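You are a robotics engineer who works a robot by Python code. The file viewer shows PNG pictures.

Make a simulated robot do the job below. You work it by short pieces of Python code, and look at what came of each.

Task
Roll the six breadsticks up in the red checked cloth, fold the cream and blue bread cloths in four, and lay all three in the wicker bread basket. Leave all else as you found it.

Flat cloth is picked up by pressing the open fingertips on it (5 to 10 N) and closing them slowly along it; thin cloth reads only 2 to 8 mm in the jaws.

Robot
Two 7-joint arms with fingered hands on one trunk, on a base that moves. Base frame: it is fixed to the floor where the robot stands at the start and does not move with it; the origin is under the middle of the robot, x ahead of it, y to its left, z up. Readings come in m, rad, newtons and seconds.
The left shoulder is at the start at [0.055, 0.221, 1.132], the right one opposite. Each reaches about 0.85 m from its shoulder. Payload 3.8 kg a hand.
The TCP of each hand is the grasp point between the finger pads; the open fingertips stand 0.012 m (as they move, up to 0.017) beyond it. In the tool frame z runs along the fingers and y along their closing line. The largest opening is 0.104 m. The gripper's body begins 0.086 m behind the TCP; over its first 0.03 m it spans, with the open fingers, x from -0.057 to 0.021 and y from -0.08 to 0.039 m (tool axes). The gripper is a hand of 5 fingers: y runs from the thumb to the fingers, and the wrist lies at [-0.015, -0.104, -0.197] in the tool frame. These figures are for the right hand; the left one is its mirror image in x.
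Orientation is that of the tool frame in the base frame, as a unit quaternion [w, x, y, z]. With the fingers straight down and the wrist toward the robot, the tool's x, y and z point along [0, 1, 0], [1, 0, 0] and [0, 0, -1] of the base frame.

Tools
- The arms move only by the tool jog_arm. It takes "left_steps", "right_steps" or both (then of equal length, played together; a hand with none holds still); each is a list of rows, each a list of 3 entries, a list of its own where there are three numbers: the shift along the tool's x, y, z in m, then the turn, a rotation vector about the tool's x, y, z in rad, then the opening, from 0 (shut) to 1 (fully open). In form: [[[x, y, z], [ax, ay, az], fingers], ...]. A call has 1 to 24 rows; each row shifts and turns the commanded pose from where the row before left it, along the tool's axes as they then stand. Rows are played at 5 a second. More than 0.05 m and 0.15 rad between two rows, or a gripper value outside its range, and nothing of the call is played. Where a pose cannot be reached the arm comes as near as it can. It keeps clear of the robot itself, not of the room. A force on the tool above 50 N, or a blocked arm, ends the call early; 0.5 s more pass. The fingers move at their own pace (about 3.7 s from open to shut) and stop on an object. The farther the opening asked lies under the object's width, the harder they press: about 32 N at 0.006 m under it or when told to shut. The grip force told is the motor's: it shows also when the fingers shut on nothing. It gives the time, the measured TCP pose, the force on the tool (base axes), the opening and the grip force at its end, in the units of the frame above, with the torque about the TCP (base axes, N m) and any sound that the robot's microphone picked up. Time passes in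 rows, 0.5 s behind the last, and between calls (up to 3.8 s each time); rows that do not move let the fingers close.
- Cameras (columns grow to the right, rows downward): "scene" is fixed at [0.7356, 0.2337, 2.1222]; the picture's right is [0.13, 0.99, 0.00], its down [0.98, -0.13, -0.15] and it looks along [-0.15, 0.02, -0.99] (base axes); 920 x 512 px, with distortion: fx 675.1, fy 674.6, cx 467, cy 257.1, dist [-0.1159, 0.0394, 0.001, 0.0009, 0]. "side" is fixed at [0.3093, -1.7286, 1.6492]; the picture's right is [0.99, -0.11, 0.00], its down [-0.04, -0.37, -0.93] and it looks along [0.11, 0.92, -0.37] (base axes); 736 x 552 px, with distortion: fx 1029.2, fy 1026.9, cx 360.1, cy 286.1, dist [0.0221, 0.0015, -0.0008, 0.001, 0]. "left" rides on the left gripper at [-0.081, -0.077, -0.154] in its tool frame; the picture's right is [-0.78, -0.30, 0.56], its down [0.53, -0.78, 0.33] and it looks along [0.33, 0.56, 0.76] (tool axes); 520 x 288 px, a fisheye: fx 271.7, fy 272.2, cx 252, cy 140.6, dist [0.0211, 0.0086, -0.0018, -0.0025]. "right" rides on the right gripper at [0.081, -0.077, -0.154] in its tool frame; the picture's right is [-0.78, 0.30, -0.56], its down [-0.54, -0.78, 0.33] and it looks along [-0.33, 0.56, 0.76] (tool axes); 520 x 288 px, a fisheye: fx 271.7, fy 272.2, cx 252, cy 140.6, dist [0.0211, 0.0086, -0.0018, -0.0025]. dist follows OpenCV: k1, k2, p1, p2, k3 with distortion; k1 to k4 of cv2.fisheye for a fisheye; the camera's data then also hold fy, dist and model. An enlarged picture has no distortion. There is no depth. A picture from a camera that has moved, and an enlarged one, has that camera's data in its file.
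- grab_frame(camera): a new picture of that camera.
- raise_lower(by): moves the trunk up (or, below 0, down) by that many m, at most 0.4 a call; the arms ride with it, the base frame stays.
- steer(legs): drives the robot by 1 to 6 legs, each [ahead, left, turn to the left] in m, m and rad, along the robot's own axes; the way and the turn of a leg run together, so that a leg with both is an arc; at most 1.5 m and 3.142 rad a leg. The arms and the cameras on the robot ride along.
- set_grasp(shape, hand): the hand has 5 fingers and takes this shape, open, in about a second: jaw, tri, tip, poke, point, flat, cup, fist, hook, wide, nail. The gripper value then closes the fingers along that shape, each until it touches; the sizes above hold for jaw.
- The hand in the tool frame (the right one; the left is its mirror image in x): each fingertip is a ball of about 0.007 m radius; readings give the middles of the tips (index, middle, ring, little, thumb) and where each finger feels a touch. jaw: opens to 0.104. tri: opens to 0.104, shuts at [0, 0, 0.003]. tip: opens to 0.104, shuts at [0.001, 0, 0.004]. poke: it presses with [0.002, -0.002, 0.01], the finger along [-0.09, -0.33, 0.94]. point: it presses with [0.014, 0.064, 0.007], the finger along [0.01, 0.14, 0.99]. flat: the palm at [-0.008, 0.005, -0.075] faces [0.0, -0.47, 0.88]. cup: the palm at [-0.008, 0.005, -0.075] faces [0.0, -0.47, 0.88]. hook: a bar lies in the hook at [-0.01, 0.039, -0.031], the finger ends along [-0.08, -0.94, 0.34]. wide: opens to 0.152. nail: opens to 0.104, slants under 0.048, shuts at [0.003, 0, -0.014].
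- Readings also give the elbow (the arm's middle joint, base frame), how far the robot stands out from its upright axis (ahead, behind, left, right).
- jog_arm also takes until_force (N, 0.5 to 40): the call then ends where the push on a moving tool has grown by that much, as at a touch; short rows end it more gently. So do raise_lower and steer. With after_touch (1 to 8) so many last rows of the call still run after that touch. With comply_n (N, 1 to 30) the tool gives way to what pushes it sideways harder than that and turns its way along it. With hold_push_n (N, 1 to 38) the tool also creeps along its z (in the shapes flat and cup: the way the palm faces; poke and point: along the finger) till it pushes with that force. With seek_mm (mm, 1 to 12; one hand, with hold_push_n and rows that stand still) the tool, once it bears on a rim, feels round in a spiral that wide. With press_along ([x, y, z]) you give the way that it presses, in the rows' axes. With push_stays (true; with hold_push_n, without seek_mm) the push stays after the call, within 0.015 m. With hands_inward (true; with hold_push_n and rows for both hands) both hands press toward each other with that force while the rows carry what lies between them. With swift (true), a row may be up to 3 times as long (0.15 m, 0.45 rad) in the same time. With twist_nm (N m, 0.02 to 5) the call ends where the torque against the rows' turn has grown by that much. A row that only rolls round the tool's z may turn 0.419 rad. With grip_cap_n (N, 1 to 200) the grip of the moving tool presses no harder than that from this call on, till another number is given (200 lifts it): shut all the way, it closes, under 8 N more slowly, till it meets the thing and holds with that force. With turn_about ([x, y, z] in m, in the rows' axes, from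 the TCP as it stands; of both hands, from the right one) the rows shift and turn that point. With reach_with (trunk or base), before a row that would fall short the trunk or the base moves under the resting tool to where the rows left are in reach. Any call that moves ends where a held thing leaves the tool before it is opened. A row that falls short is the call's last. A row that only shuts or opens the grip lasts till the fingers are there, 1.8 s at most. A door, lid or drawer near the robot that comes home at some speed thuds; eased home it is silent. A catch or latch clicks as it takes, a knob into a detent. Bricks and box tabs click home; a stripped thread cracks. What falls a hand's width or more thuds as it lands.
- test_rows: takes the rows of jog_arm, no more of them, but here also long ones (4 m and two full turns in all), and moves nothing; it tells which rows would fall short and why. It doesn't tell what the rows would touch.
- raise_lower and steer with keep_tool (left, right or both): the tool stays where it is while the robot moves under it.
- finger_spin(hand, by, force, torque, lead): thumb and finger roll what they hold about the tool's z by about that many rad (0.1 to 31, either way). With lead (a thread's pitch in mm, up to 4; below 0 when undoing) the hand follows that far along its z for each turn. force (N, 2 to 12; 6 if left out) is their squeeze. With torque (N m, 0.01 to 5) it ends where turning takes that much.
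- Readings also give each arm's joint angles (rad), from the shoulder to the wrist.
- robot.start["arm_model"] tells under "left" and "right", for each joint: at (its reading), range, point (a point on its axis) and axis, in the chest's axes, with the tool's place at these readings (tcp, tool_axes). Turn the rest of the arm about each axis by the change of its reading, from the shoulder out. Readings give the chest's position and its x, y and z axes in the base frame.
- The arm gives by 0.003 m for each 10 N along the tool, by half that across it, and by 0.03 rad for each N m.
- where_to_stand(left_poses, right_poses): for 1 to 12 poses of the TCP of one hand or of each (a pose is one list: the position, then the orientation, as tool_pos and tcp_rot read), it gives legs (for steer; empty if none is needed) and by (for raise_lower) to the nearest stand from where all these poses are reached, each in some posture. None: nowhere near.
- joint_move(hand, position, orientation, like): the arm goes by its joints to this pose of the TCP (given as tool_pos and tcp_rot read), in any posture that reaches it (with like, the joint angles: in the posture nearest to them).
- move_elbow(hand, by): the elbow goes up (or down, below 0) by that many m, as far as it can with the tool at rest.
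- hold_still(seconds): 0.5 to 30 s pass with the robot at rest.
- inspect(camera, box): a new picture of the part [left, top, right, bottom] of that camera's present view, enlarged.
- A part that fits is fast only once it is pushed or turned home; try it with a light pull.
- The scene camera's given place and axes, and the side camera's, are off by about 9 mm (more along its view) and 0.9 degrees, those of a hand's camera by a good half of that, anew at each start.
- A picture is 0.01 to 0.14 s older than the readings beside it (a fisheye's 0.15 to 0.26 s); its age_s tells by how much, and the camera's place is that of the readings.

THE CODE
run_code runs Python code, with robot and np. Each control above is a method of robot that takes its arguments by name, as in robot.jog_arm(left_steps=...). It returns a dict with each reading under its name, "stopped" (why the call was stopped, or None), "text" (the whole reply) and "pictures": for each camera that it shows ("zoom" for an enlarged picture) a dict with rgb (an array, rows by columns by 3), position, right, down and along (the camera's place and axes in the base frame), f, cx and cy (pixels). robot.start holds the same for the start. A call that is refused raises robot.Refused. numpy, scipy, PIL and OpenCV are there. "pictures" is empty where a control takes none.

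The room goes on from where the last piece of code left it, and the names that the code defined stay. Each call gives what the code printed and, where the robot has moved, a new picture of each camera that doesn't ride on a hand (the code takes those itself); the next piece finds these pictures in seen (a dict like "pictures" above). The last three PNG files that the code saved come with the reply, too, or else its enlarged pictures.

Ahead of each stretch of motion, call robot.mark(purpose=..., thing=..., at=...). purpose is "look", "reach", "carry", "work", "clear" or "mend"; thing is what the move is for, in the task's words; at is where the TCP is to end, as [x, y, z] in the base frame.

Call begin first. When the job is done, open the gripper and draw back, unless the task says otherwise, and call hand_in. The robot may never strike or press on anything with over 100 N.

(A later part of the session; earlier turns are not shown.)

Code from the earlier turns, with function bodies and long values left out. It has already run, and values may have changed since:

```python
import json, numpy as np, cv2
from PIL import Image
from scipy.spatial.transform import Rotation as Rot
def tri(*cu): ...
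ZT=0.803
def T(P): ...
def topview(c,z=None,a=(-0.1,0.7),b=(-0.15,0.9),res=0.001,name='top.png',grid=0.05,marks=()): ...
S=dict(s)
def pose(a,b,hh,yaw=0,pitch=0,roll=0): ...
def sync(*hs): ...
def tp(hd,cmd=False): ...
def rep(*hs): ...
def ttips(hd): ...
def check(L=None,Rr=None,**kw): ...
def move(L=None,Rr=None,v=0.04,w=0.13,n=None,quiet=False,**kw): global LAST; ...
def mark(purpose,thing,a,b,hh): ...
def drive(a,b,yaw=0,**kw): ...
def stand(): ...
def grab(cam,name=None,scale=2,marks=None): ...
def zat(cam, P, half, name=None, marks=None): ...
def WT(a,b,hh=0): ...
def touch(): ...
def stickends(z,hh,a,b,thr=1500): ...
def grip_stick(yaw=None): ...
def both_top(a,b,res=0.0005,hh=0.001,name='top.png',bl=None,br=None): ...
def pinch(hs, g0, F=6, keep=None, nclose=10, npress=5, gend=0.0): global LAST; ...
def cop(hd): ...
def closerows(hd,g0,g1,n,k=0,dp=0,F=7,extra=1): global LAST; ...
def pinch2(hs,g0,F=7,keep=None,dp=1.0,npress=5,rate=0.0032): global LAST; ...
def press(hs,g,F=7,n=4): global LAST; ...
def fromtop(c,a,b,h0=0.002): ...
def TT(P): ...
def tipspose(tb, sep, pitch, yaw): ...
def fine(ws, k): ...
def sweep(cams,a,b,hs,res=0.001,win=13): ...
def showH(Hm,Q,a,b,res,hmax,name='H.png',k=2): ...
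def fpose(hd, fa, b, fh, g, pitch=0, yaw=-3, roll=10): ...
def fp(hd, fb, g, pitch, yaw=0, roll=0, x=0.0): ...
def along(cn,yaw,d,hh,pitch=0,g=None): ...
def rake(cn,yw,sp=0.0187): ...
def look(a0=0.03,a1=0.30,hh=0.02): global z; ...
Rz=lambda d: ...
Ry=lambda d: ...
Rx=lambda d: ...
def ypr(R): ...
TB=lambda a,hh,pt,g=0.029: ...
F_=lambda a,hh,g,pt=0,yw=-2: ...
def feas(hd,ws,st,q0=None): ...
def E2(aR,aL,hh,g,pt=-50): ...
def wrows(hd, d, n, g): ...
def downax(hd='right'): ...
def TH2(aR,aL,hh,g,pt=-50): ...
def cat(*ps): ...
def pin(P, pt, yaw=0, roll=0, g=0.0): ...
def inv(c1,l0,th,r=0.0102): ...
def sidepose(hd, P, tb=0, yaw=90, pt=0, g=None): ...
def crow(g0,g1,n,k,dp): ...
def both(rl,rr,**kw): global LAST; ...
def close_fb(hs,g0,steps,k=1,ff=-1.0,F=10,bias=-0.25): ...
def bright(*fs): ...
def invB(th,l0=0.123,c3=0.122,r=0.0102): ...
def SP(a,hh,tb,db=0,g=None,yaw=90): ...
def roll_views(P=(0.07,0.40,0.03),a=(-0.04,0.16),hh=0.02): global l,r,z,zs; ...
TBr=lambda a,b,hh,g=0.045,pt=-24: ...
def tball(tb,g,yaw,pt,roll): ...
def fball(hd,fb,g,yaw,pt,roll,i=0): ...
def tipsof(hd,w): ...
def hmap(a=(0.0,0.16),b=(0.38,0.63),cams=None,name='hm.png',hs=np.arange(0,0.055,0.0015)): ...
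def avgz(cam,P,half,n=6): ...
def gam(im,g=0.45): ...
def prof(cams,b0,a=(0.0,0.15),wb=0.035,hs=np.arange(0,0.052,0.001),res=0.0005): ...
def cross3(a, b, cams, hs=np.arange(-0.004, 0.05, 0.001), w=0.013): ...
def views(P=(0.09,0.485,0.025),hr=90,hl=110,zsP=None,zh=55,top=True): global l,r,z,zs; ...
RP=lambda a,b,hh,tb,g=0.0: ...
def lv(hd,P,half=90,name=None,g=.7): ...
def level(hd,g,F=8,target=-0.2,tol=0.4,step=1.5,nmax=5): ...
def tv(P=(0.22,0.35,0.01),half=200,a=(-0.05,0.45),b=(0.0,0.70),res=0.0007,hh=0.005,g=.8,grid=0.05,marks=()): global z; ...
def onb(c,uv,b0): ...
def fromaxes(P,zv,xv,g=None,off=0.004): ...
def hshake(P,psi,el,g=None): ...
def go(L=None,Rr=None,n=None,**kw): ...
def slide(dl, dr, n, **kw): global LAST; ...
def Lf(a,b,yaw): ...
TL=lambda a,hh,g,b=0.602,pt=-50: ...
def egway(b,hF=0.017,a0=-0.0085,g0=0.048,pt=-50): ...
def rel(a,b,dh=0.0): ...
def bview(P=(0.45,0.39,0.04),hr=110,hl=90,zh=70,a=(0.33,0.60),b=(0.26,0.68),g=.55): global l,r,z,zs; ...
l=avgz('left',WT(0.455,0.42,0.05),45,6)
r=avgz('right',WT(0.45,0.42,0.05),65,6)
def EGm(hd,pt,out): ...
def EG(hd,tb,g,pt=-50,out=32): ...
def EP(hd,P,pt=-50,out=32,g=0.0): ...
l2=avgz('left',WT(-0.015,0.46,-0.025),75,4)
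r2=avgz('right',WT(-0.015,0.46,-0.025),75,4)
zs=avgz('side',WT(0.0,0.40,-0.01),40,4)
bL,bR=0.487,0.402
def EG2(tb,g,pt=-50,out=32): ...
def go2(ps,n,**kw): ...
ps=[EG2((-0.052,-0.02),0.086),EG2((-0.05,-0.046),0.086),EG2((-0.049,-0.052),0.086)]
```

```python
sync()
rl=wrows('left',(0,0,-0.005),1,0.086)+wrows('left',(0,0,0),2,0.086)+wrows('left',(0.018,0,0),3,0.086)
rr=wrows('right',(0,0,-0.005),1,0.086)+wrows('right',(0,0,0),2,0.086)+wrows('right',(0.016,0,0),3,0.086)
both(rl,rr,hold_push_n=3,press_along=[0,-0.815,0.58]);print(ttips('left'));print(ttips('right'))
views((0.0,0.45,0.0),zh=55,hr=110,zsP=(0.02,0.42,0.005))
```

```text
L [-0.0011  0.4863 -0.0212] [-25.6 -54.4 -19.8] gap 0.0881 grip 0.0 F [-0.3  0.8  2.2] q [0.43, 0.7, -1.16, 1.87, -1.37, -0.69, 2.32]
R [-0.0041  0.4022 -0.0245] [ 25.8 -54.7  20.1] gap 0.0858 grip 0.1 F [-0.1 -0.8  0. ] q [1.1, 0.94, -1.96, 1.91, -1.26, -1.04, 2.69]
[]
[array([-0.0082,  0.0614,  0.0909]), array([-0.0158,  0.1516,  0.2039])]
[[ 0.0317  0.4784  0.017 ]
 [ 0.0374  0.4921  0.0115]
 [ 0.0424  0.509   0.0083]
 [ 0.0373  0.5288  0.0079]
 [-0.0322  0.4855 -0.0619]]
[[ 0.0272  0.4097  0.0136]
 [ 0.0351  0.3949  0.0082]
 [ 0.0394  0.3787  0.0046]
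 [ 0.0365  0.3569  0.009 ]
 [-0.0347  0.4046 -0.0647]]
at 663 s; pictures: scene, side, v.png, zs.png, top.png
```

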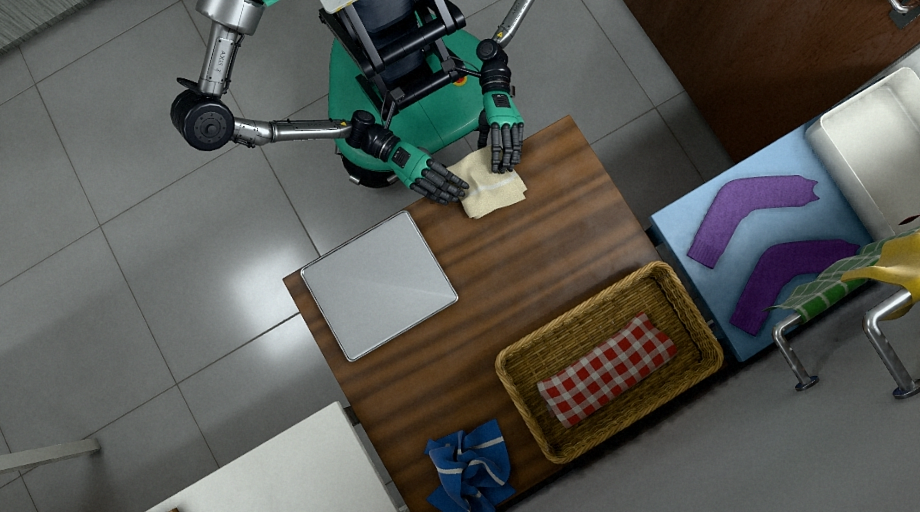

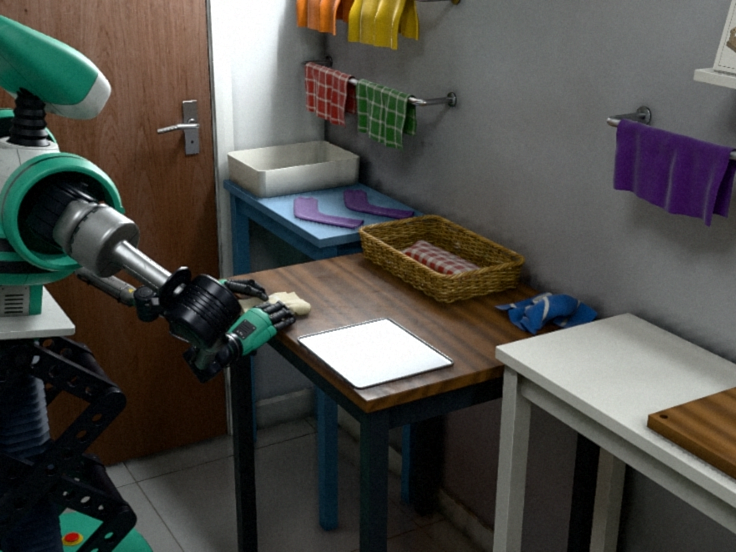

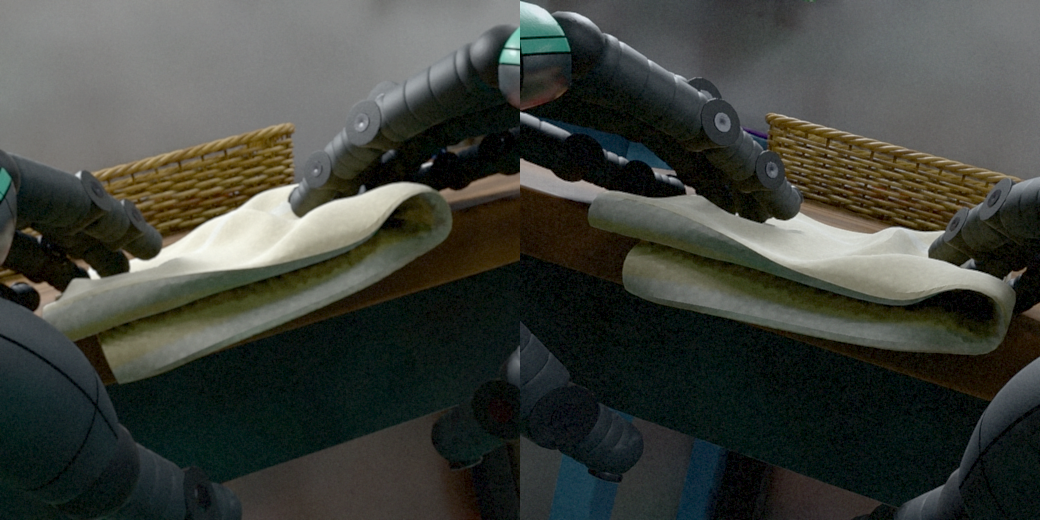

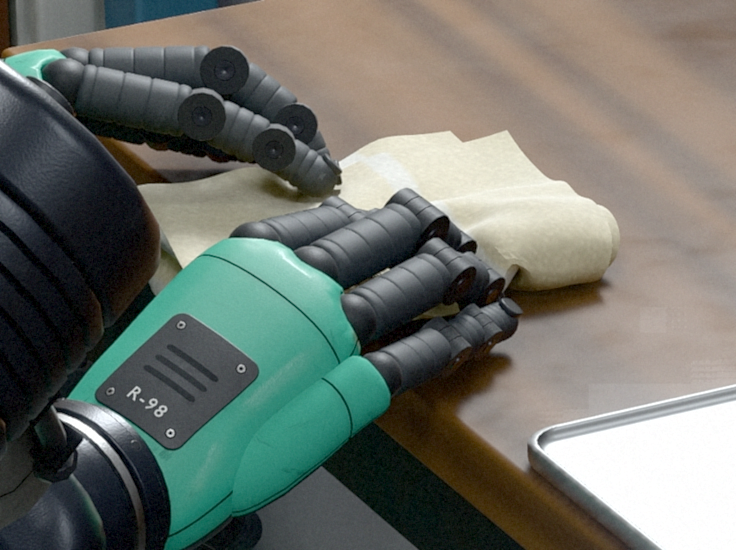

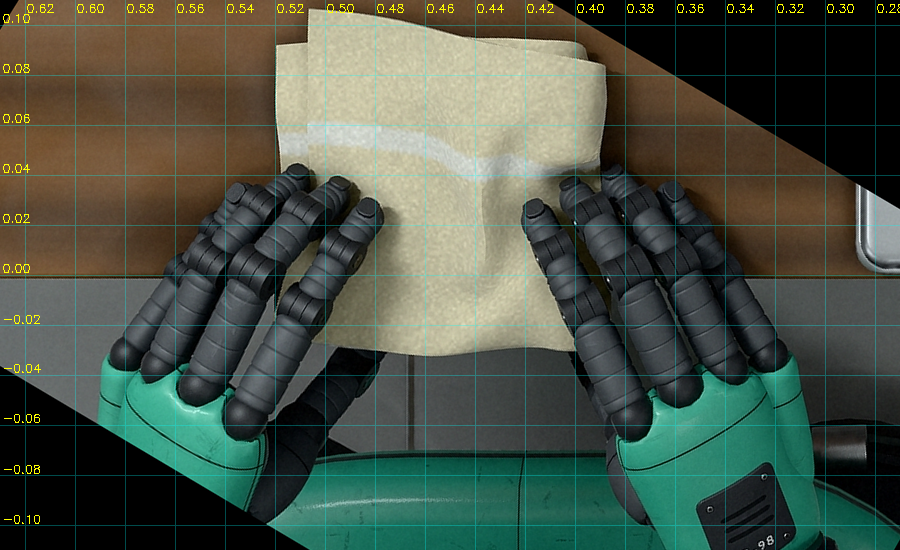

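```python
for ul,ur in (((120,382),(108,292)),((450,222),(488,325))): print(T(tri((l,ul),(r,ur))[0])-[0,0,ZT])
bL,bR=0.485,0.401
sn=np.sin(np.radians(50));hF=0.029
gs=list(np.arange(0.086-0.0053,0.008,-0.0053))
ps=[]
for i,g in enumerate(gs):
    a0=np.interp(i,[0,4],[-0.032,-0.0095])
    ps.append(EG2((a0,hF-(g+0.014)*sn),g))
ps.append(tuple(w_[:6]+(0.0,) for w_ in ps[-1]))
print(len(ps))
go2(ps,[2]+[1]*(len(ps)-2)+[3],grip_cap_n=15);print(ttips('left'));print(ttips('right'));touch()
views((0.0,0.445,0.01),zh=55,hr=110,zsP=(0.02,0.42,0.005))
```

```text
[-0.0126  0.5022 -0.0237]
[-0.0091  0.3802 -0.0029]
15
L [-0.0021  0.4861  0.0196] [-25.6 -54.2 -19.9] gap 0.0109 grip 14.4 F [ 0.4  0.7 -0.5] q [0.44, 0.74, -1.12, 2.0, -1.2, -0.68, 2.15]
R [-0.002   0.4     0.0211] [ 25.3 -54.5  19.9] gap 0.0094 grip 15.3 F [ 0.2 -0.2 -0.8] q [1.15, 1.03, -1.91, 2.06, -1.18, -0.99, 2.59]
[[ 0.0029  0.4793  0.0273]
 [ 0.0115  0.493   0.0225]
 [ 0.0135  0.5081  0.0151]
 [ 0.0123  0.5285  0.0173]
 [-0.0062  0.4854  0.014 ]]
[[ 0.0037  0.4071  0.0289]
 [ 0.0112  0.3923  0.0246]
 [ 0.0145  0.3773  0.0166]
 [ 0.0142  0.3577  0.0211]
 [-0.0052  0.4007  0.0179]]
[]
at 667 s; pictures: scene, side, v.png, zs.png, top.png
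```

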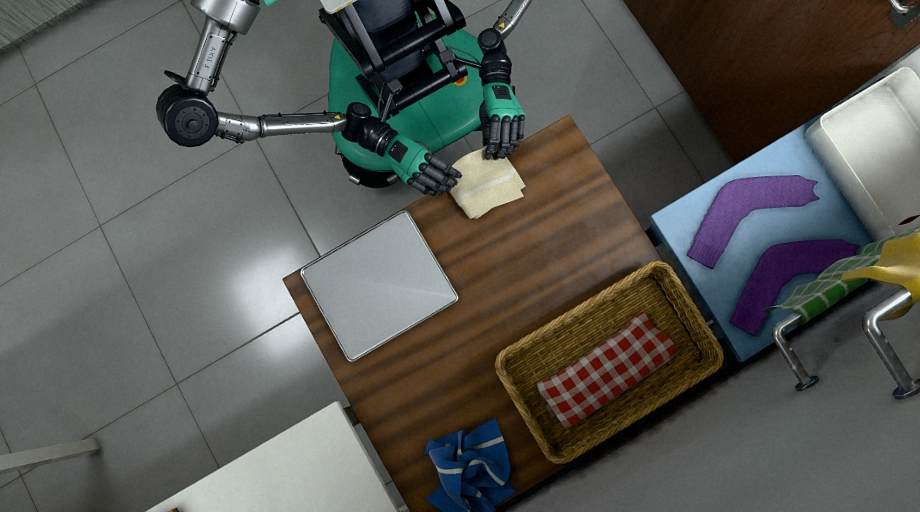

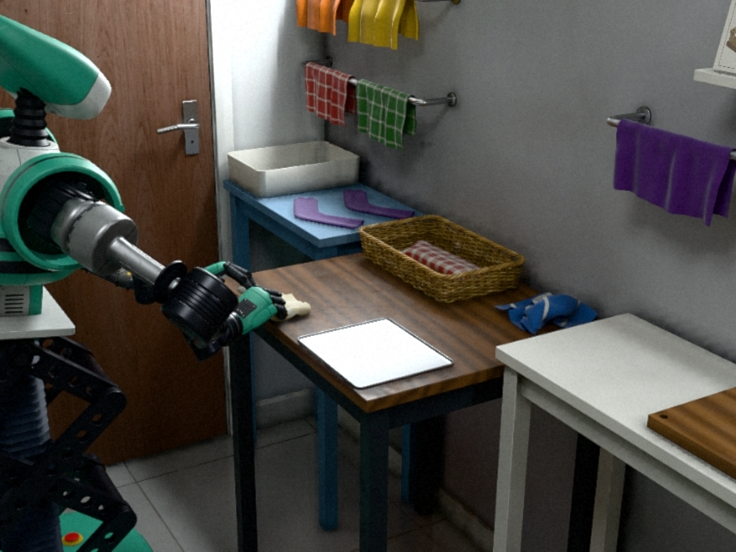

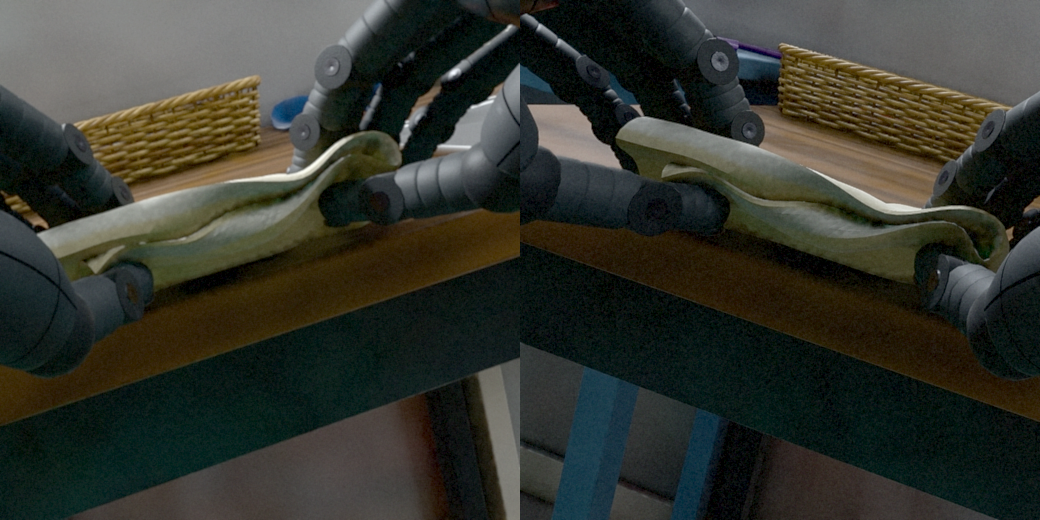

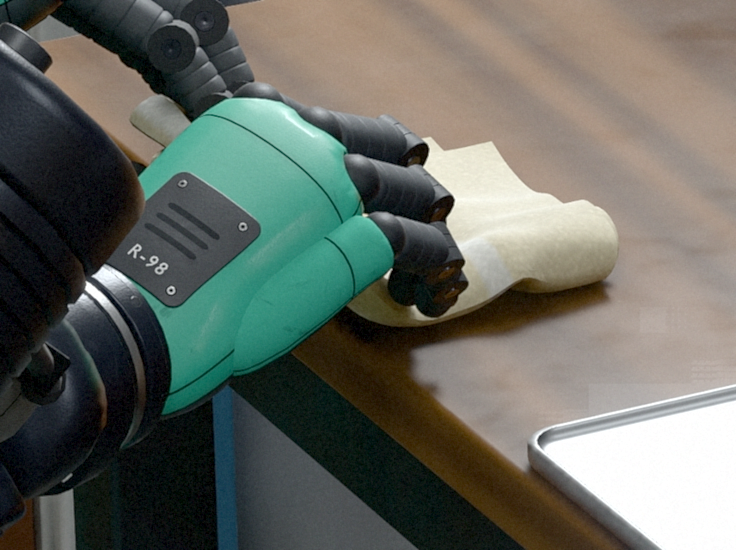

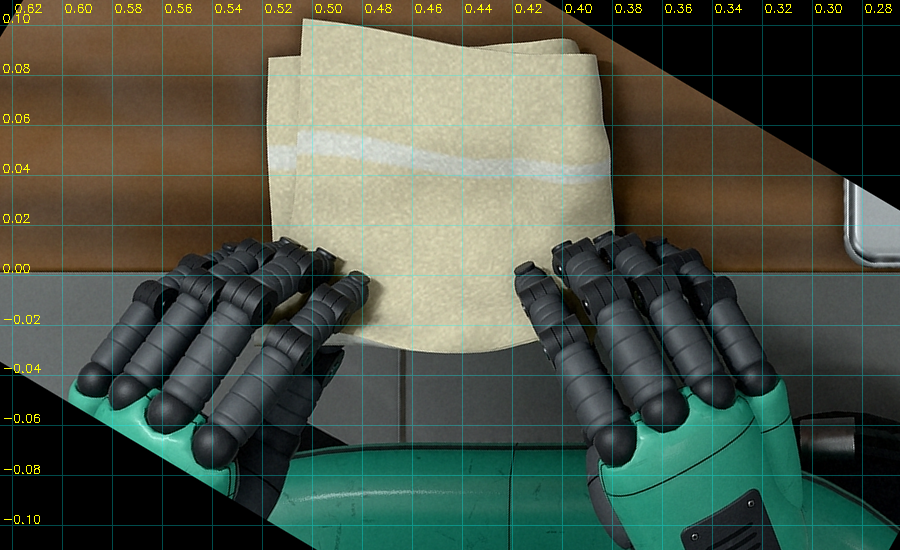

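```python
DP=0.085
def EP2(a,bc,hh,pt,out=32,g=0.0): return EP('left',(a,bc+DP/2,hh),pt,out,g),EP('right',(a,bc-DP/2,hh),pt,out,g)
qL=np.array(S['left_joint angles']);qR=np.array(S['right_joint angles'])
ps=[EP2(0.36,0.39,0.2,-25),EP2(0.49,0.39,0.17,-25),EP2(0.495,0.39,0.13,-28),EP2(0.45,0.39,0.10,-25),EP2(0.405,0.39,0.07,-15)]
for st in [(-0.285,0.39,0,0),(-0.285,0.42,0,0)]:
    print(st,feas('left',[p[0] for p in ps],st,qL)[0],feas('right',[p[1] for p in ps],st,qR)[0])
mark('carry','folded cream bread cloth',0.405,0.39,0.07)
go2([EP2(0.006,0.443,0.05,-47),EP2(0.035,0.445,0.098,-40),EP2(0.09,0.455,0.155,-30),EP2(0.14,0.475,0.195,-25)],[3,3,4,3])
views((0.15,0.475,0.14),zh=60,hr=110,zsP=(0.15,0.475,0.14))
```

```text
(-0.285, 0.39, 0, 0) [(np.float64(0.0), np.float64(0.7)), (np.float64(0.0), np.float64(0.8)), (np.float64(0.0), np.float64(0.77)), (np.float64(0.0), np.float64(0.85)), (np.float64(0.0), np.float64(0.91))] [(np.float64(0.0), np.float64(0.7)), (np.float64(0.0), np.float64(0.82)), (np.float64(0.0), np.float64(0.78)), (np.float64(0.0), np.float64(0.87)), (np.float64(0.0), np.float64(0.92))]
(-0.285, 0.42, 0, 0) [(np.float64(0.0), np.float64(0.73)), (np.float64(0.0), np.float64(0.73)), (np.float64(0.0), np.float64(0.71)), (np.float64(0.0), np.float64(0.79)), (np.float64(0.0), np.float64(0.85))] [(np.float64(0.0), np.float64(0.69)), (np.float64(0.0), np.float64(0.88)), (np.float64(0.0), np.float64(0.84)), (np.float64(0.0), np.float64(0.93)), (np.float64(0.0), np.float64(0.98))]
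L [0.1397 0.5209 0.197 ] [-15.  -29.1 -28.9] gap 0.0042 grip 15.1 F [ 0.3 -1.5  0.3] q [1.25, 0.79, -1.11, 1.9, 0.54, -0.77, 1.34]
R [0.1404 0.4314 0.1981] [ 14.9 -29.   28.6] gap 0.0065 grip 15.2 F [-0.2  1.5 -0.9] q [1.95, 0.86, -1.92, 1.9, 0.44, -0.53, 1.9]
at 672 s; pictures: scene, side, v.png, zs.png, top.png
```

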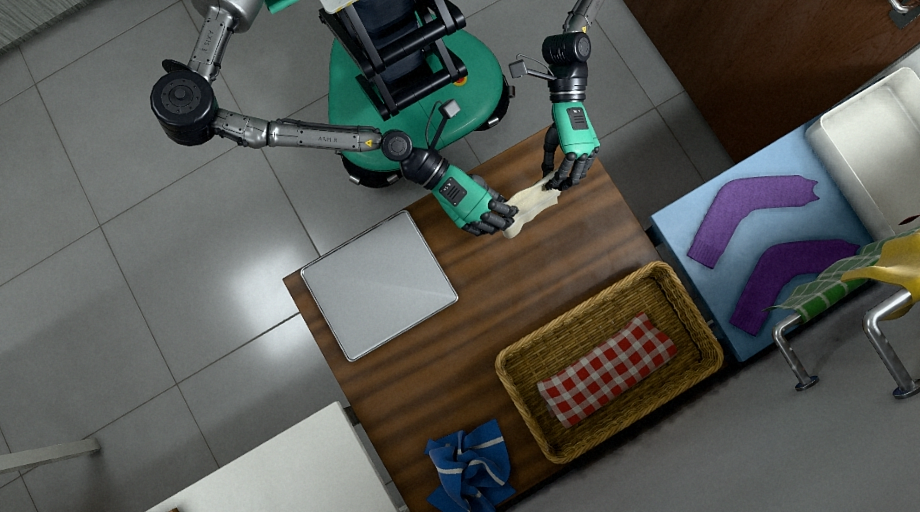

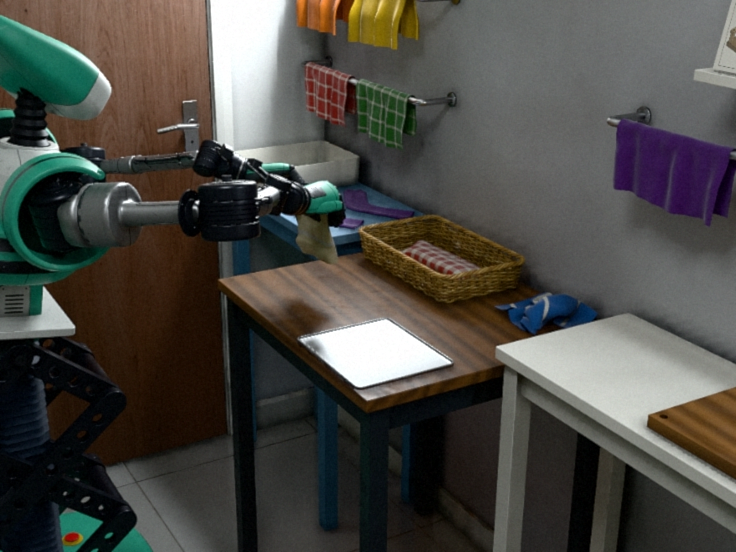

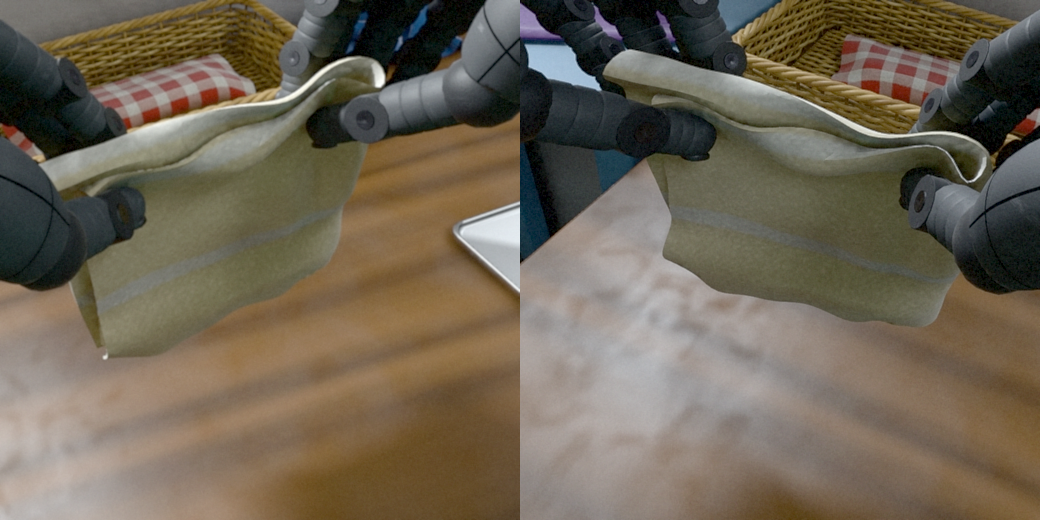

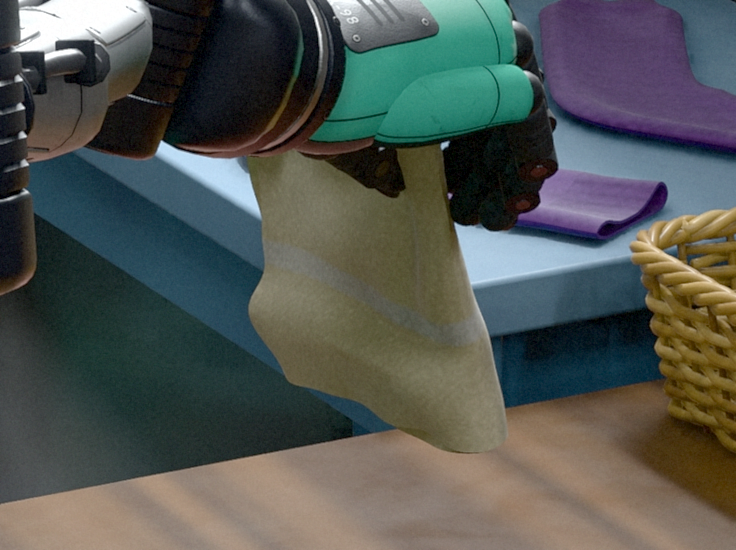

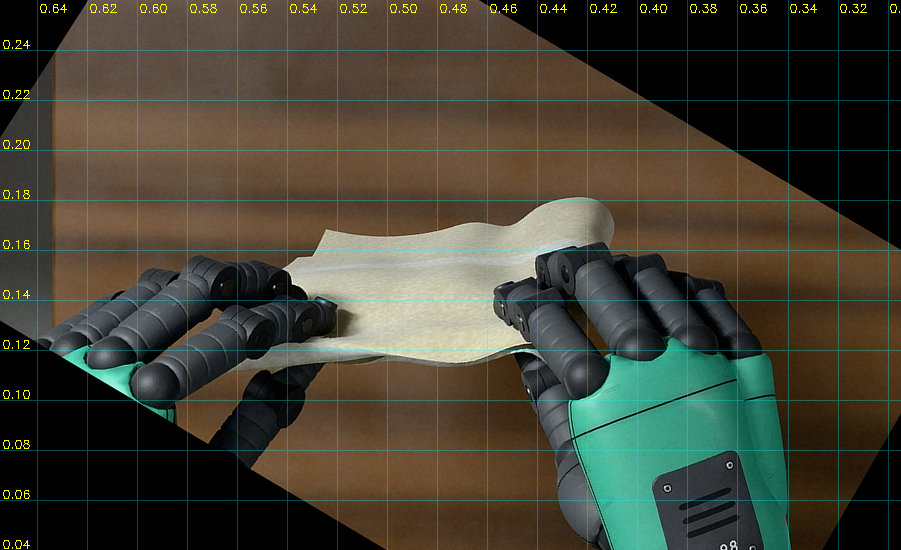

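```python
DP=0.0825
go2([EP2(0.16,0.476,0.20,-25)],[1],quiet=True)
drive(-0.285,0.403,0);rep()
go2([EP2(0.44,0.39,0.19,-28),EP2(0.495,0.39,0.165,-32),EP2(0.492,0.39,0.142,-35),EP2(0.468,0.39,0.122,-35),EP2(0.437,0.39,0.10,-30)],[3,2,2,2,3])
bview((0.46,0.39,0.06),hl=110)
```

```text
stand [-0.2901  0.4043] 0.2 None
L [0.3504 0.4412 0.2018] [-14.2 -28.6 -28.8] gap 0.0031 grip 14.8 F [0.1 0.8 0.1] q [1.29, 0.75, -1.12, 1.81, 0.6, -0.75, 1.28]
R [0.3521 0.3536 0.2027] [ 15.3 -29.   28.5] gap 0.0065 grip 14.9 F [-0.1 -0.3 -0.8] q [1.95, 0.81, -1.92, 1.81, 0.49, -0.49, 1.87]
L [0.4352 0.4334 0.1041] [-17.3 -34.3 -27.4] gap 0.0031 grip 15.3 F [0.1 1.  0. ] q [1.12, 0.48, -1.04, 1.32, 0.45, -0.4, 1.08]
R [0.4352 0.3462 0.1036] [ 17.2 -34.2  27.5] gap 0.0065 grip 14.6 F [-0.1 -0.2 -0.4] q [1.44, 0.62, -1.55, 1.34, 0.17, -0.29, 1.77]
at 680 s; pictures: scene, side, v.png, zs.png, top.png
```

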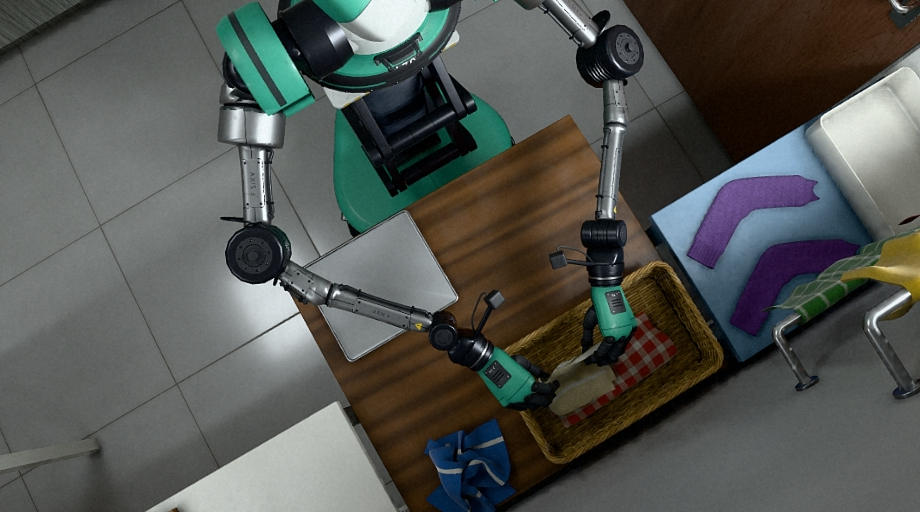

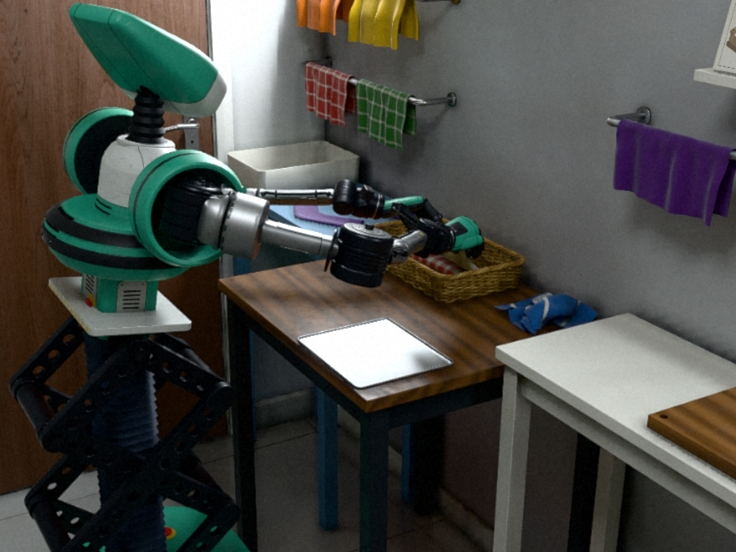

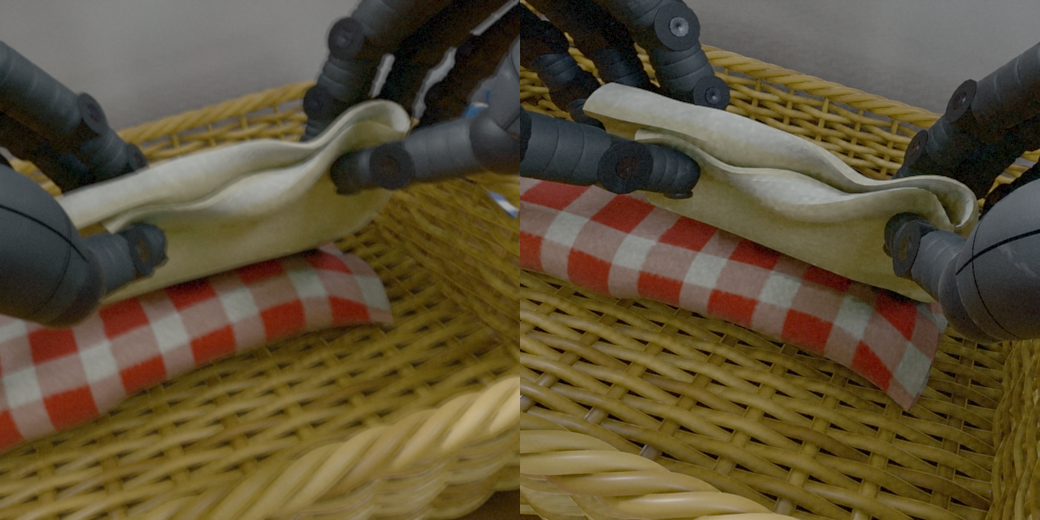

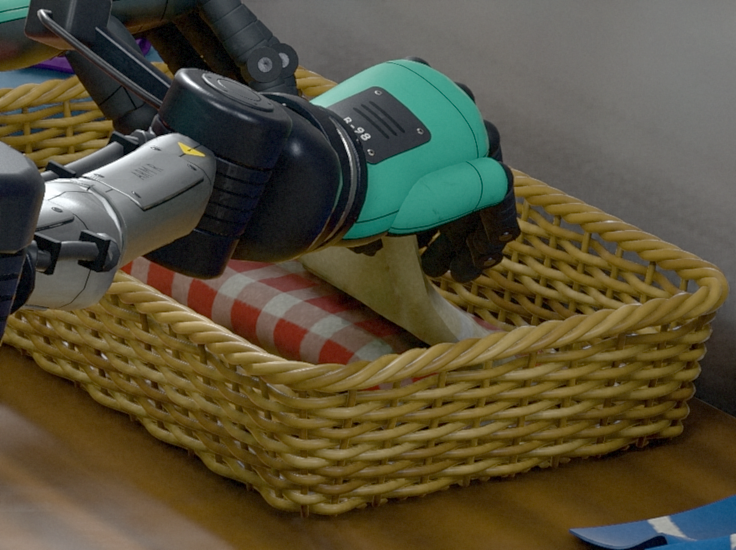

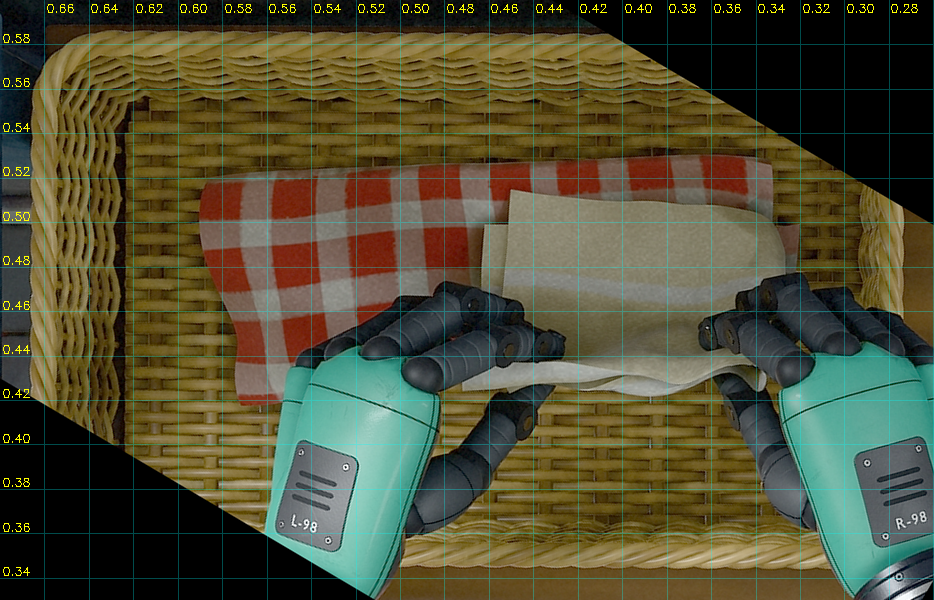

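```python
go2([EP2(0.415,0.392,0.087,-20),EP2(0.402,0.393,0.079,-12)],[2,2],until_force=4)
mark('clear','folded cream bread cloth',0.37,0.39,0.14)
go2([EP2(0.399,0.393,0.082,-10,32,0.018),EP2(0.388,0.393,0.093,-8,32,0.045),EP2(0.375,0.393,0.125,-8,32,0.045)],[3,4,2])
bview((0.44,0.39,0.03),hl=110)
```

```text
L [0.4015 0.4361 0.083 ] [ -7.5 -14.2 -31.4] gap 0.0031 grip 15.3 F [0.2 0.4 0.1] q [1.23, 0.53, -1.14, 1.36, 0.85, -0.64, 0.98]
R [0.4012 0.3496 0.0829] [  7.5 -14.1  31.2] gap 0.0065 grip 14.6 F [ 0.1 -0.2 -0.4] q [1.84, 0.57, -2.07, 1.38, 0.9, -0.26, 1.62]
L [0.3746 0.4366 0.1297] [ -4.8  -9.3 -31.8] gap 0.045 grip 0.1 F [0.2 0.2 0.6] q [1.3, 0.6, -1.13, 1.5, 0.94, -0.81, 1.04]
R [0.3753 0.349  0.1301] [ 5.2 -9.6 31.7] gap 0.0426 grip 0.2 F [-0.3 -0.3 -0.5] q [2.0, 0.62, -2.13, 1.52, 1.19, -0.33, 1.46]
at 689 s; pictures: scene, side, v.png, zs.png, top.png
```

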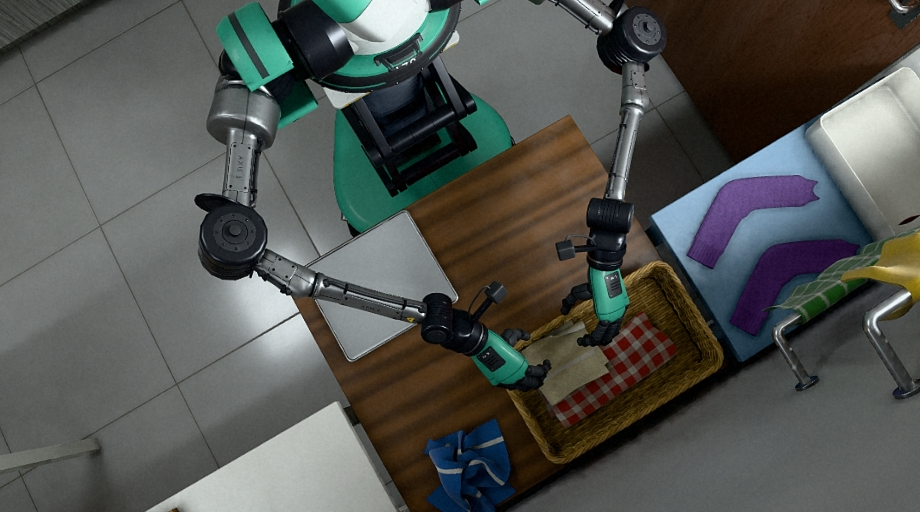

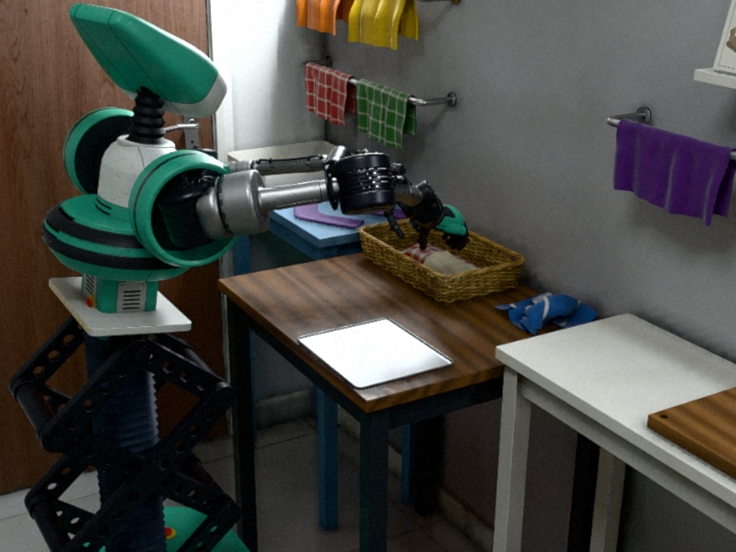

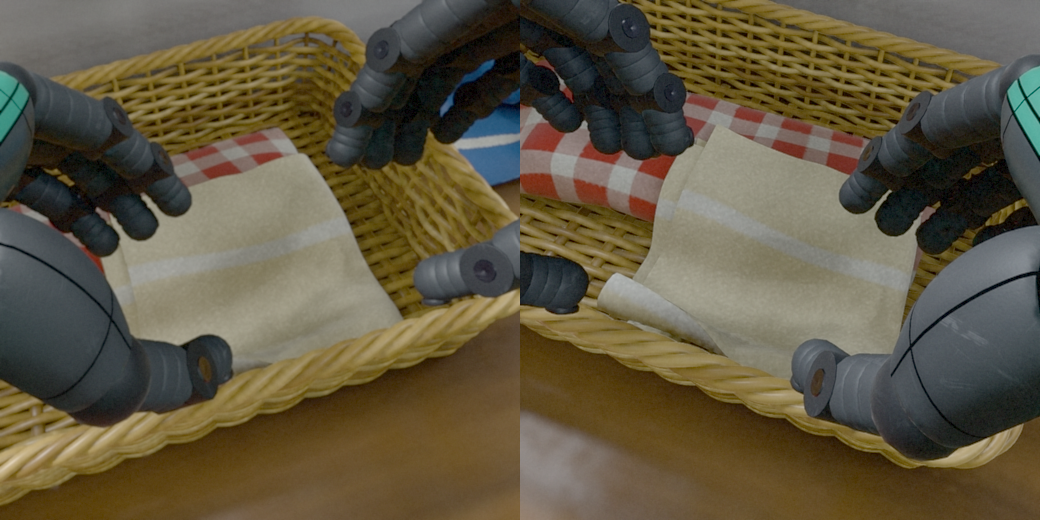

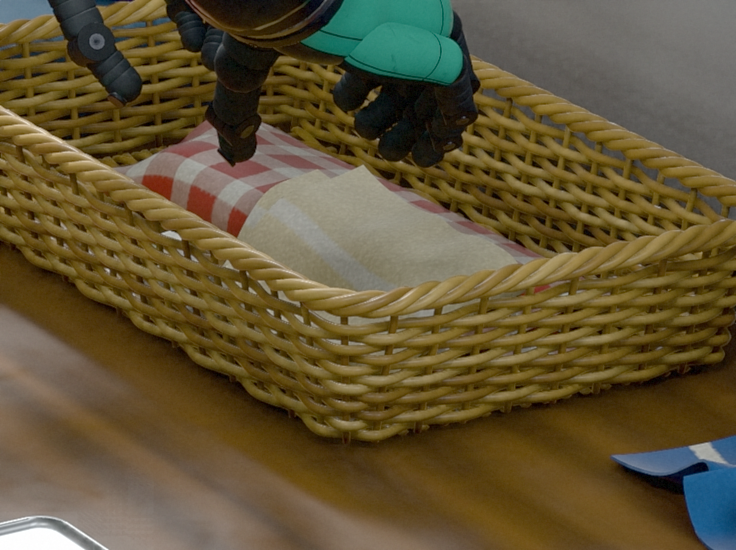

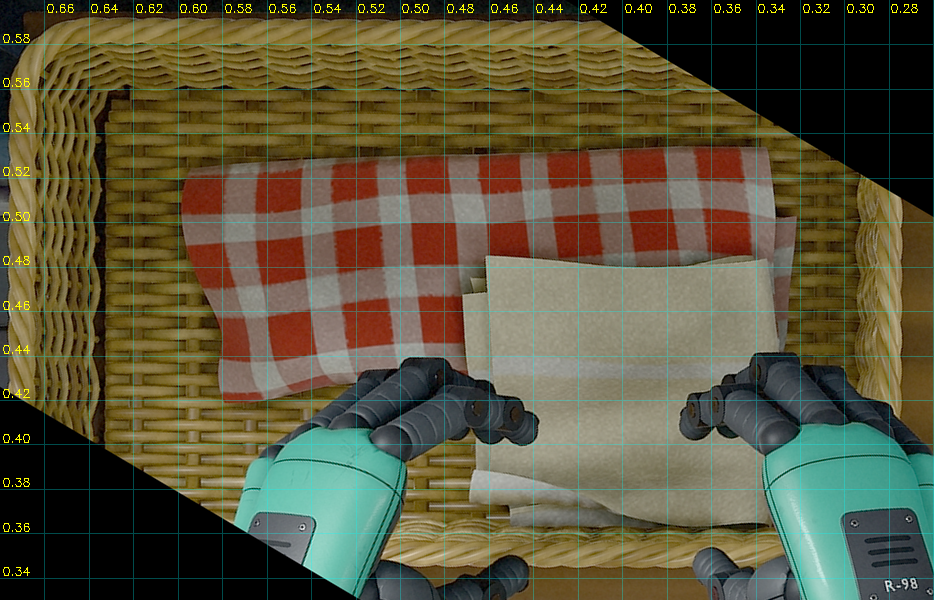

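```python
r=avgz('right',WT(0.38,0.45,0.02),45,5);Image.fromarray(gam(r['rgb'],.5)).resize((800,800),Image.LANCZOS).save('zr.png')
z=avgz('scene',WT(0.5,0.14,0.02),75,5);z['rgb']=gam(z['rgb'],.55);topview(z,ZT+0.015,(0.38,0.62),(0.0,0.28),0.0003,'top.png',0.02)
zs=avgz('side',WT(0.5,0.14,0.02),60,5);Image.fromarray(gam(zs['rgb'],.55)).save('zs.png')
```

```text
at 689 s; pictures: zr.png, top.png, zs.png
```

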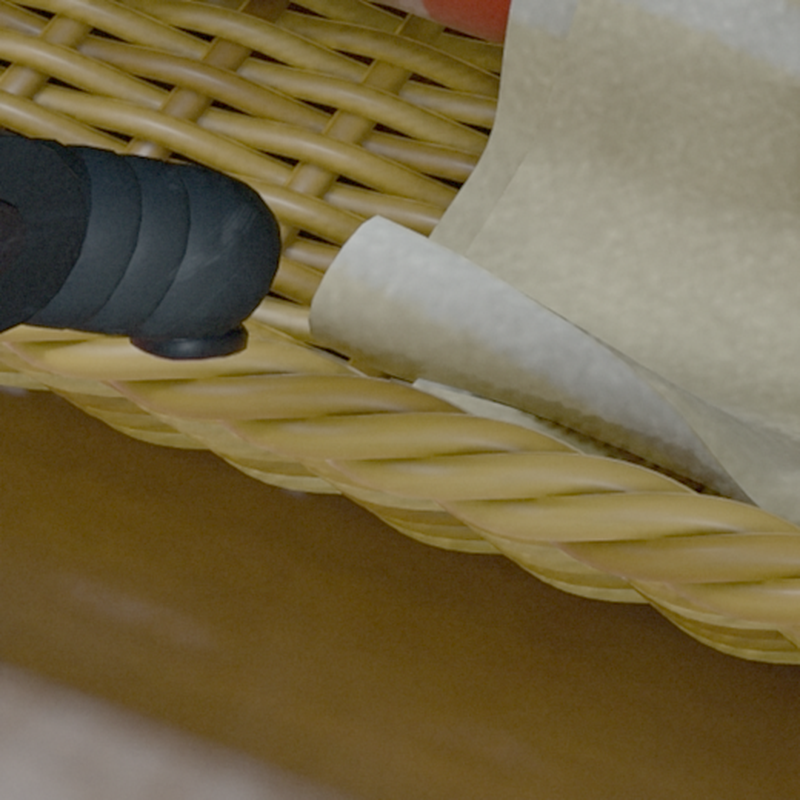

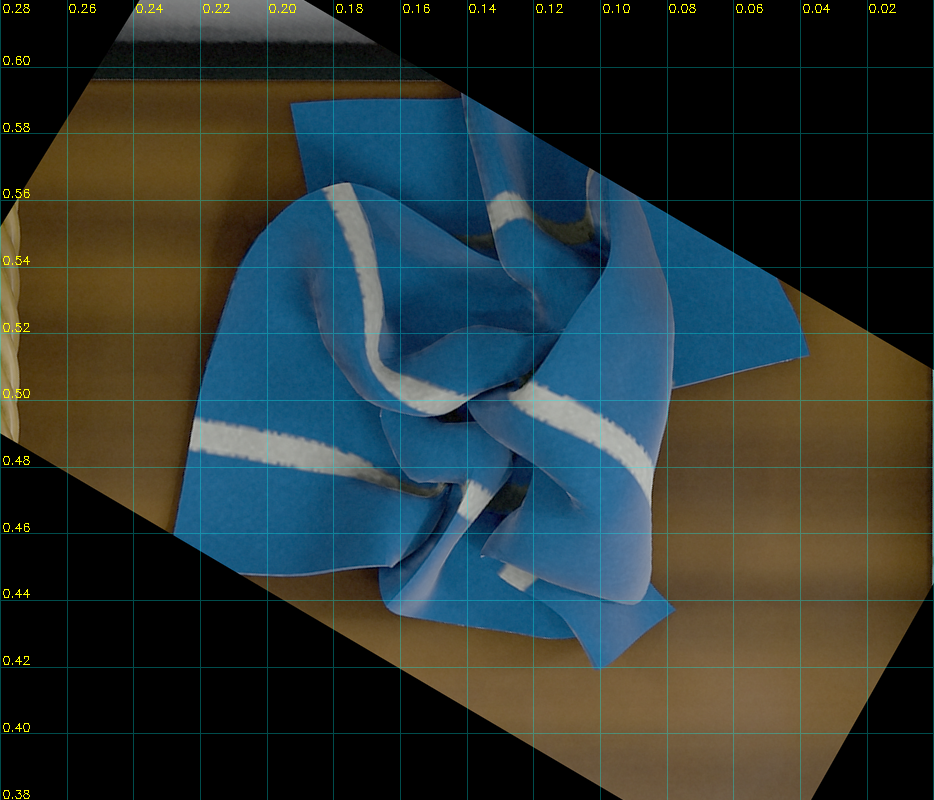

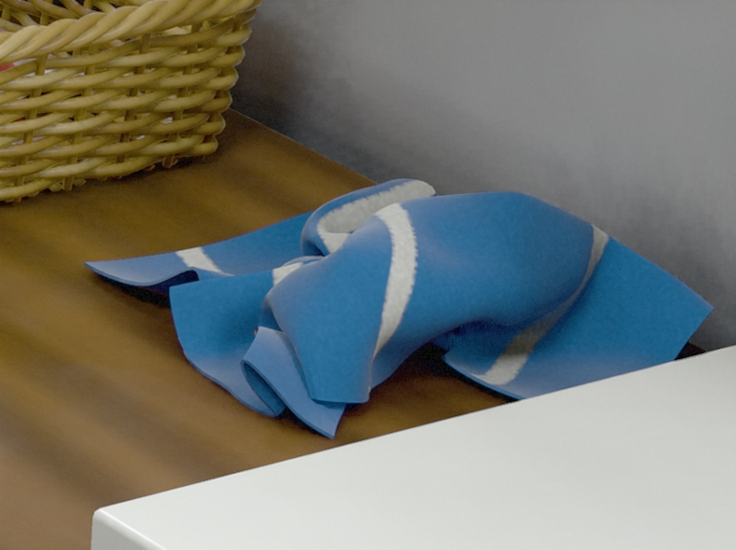

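```python
print({k:v for k,v in S.items() if 'stand' in k or 'out' in k or 'chest' in k or 'trunk' in k})
r=avgz('right',WT(0.38,0.45,0.02),45,3);print(r['rgb'].shape)
z=avgz('scene',WT(0.39,0.45,0.02),30,5);Image.fromarray(gam(z['rgb'],.5)).save('z.png');print(z['rgb'].shape)
qR=np.array(S['right_joint angles'])
ws=[(0.52,0.185,0.06,-20,0,0),(0.52,0.185,0.011,-20,0,0),(0.40,0.18,0.011,-8,0,0),(0.285,0.22,0.011,0,0,0),(0.28,0.47,0.011,0,0,0),(0.2,0.52,0.011,45,0,0),(0.12,0.5,0.011,90,0,0)]
for st in [(-0.29,0.404,0,0),(-0.27,0.404,0,0),(-0.25,0.404,0,0),(-0.29,0.404,0,-0.1),(-0.27,0.404,0,-0.1)]:
    print(st,np.array(feas('right',ws,st,qR)[0]).T.tolist())
print(robot.where_to_stand(right_poses=[list(pose(*w_)[0])+list(np.roll(Rot.from_matrix(pose(*w_)[1]).as_quat(),1)) for w_ in ws[:4]])['text'])
```

```text
{'trunk travel left (down, up)': [-0.212, 0.244], 'stands out': [0.73, 0.37, 0.44, 0.45], 'chest position': [0.1049, 0.134, 1.1389], 'chest axes': [[0.9071, 0.3907, -0.1569], [-0.3955, 0.9184, 0.0], [0.1441, 0.062, 0.9876]], "right joints allow a turn about the tool's z of": [1.92, -0.175], "left joints allow a turn about the tool's z of": [1.571, -1.745], 'left hand out of reach, approached as far as the arm can': 'row 6 (row 6: the arm is stretched; short by 0.003 m and 0.052 rad)', 'right hand out of reach, approached as far as the arm can': 'row 2 (row 2: joint 4 at its end (1 is at the shoulder); short by 0.015 m and 0.017 rad)'}
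(520, 520, 3)
(511, 920, 3)
(-0.29, 0.404, 0, 0) [[0.034, 0.0428, 0.0, 0.0, 0.0, 0.0, 0.0], [0.4, 0.4, 0.96, 0.71, 0.6, 0.69, 0.75]]
(-0.27, 0.404, 0, 0) [[0.0127, 0.0205, 0.0, 0.0, 0.0, 0.0, 0.0], [0.4, 0.4, 0.93, 0.63, 0.6, 0.71, 0.68]]
(-0.25, 0.404, 0, 0) [[0.0, 0.0, 0.0, 0.0, 0.0, 0.0, 0.0], [0.48, 0.24, 0.88, 0.54, 0.56, 0.71, 0.61]]
(-0.29, 0.404, 0, -0.1) [[0.0317, 0.032, 1.0153, 0.9536, 0.9254, 0.9925, 0.8865], [0.0, 0.0, 0.0, 0.0, 0.0, 0.0, 0.0]]
(-0.27, 0.404, 0, -0.1) [[0.0101, 0.01, 1.0443, 0.9889, 0.9221, 0.9917, 0.9001], [0.0, 0.03, 0.0, 0.0, 0.0, 0.0, 0.0]]
legs: [[0.075, -0.075, 0.0], [0.0, 0.0, 0.262]]
by: -0.1
at 689 s; pictures: scene, side, z.png
```

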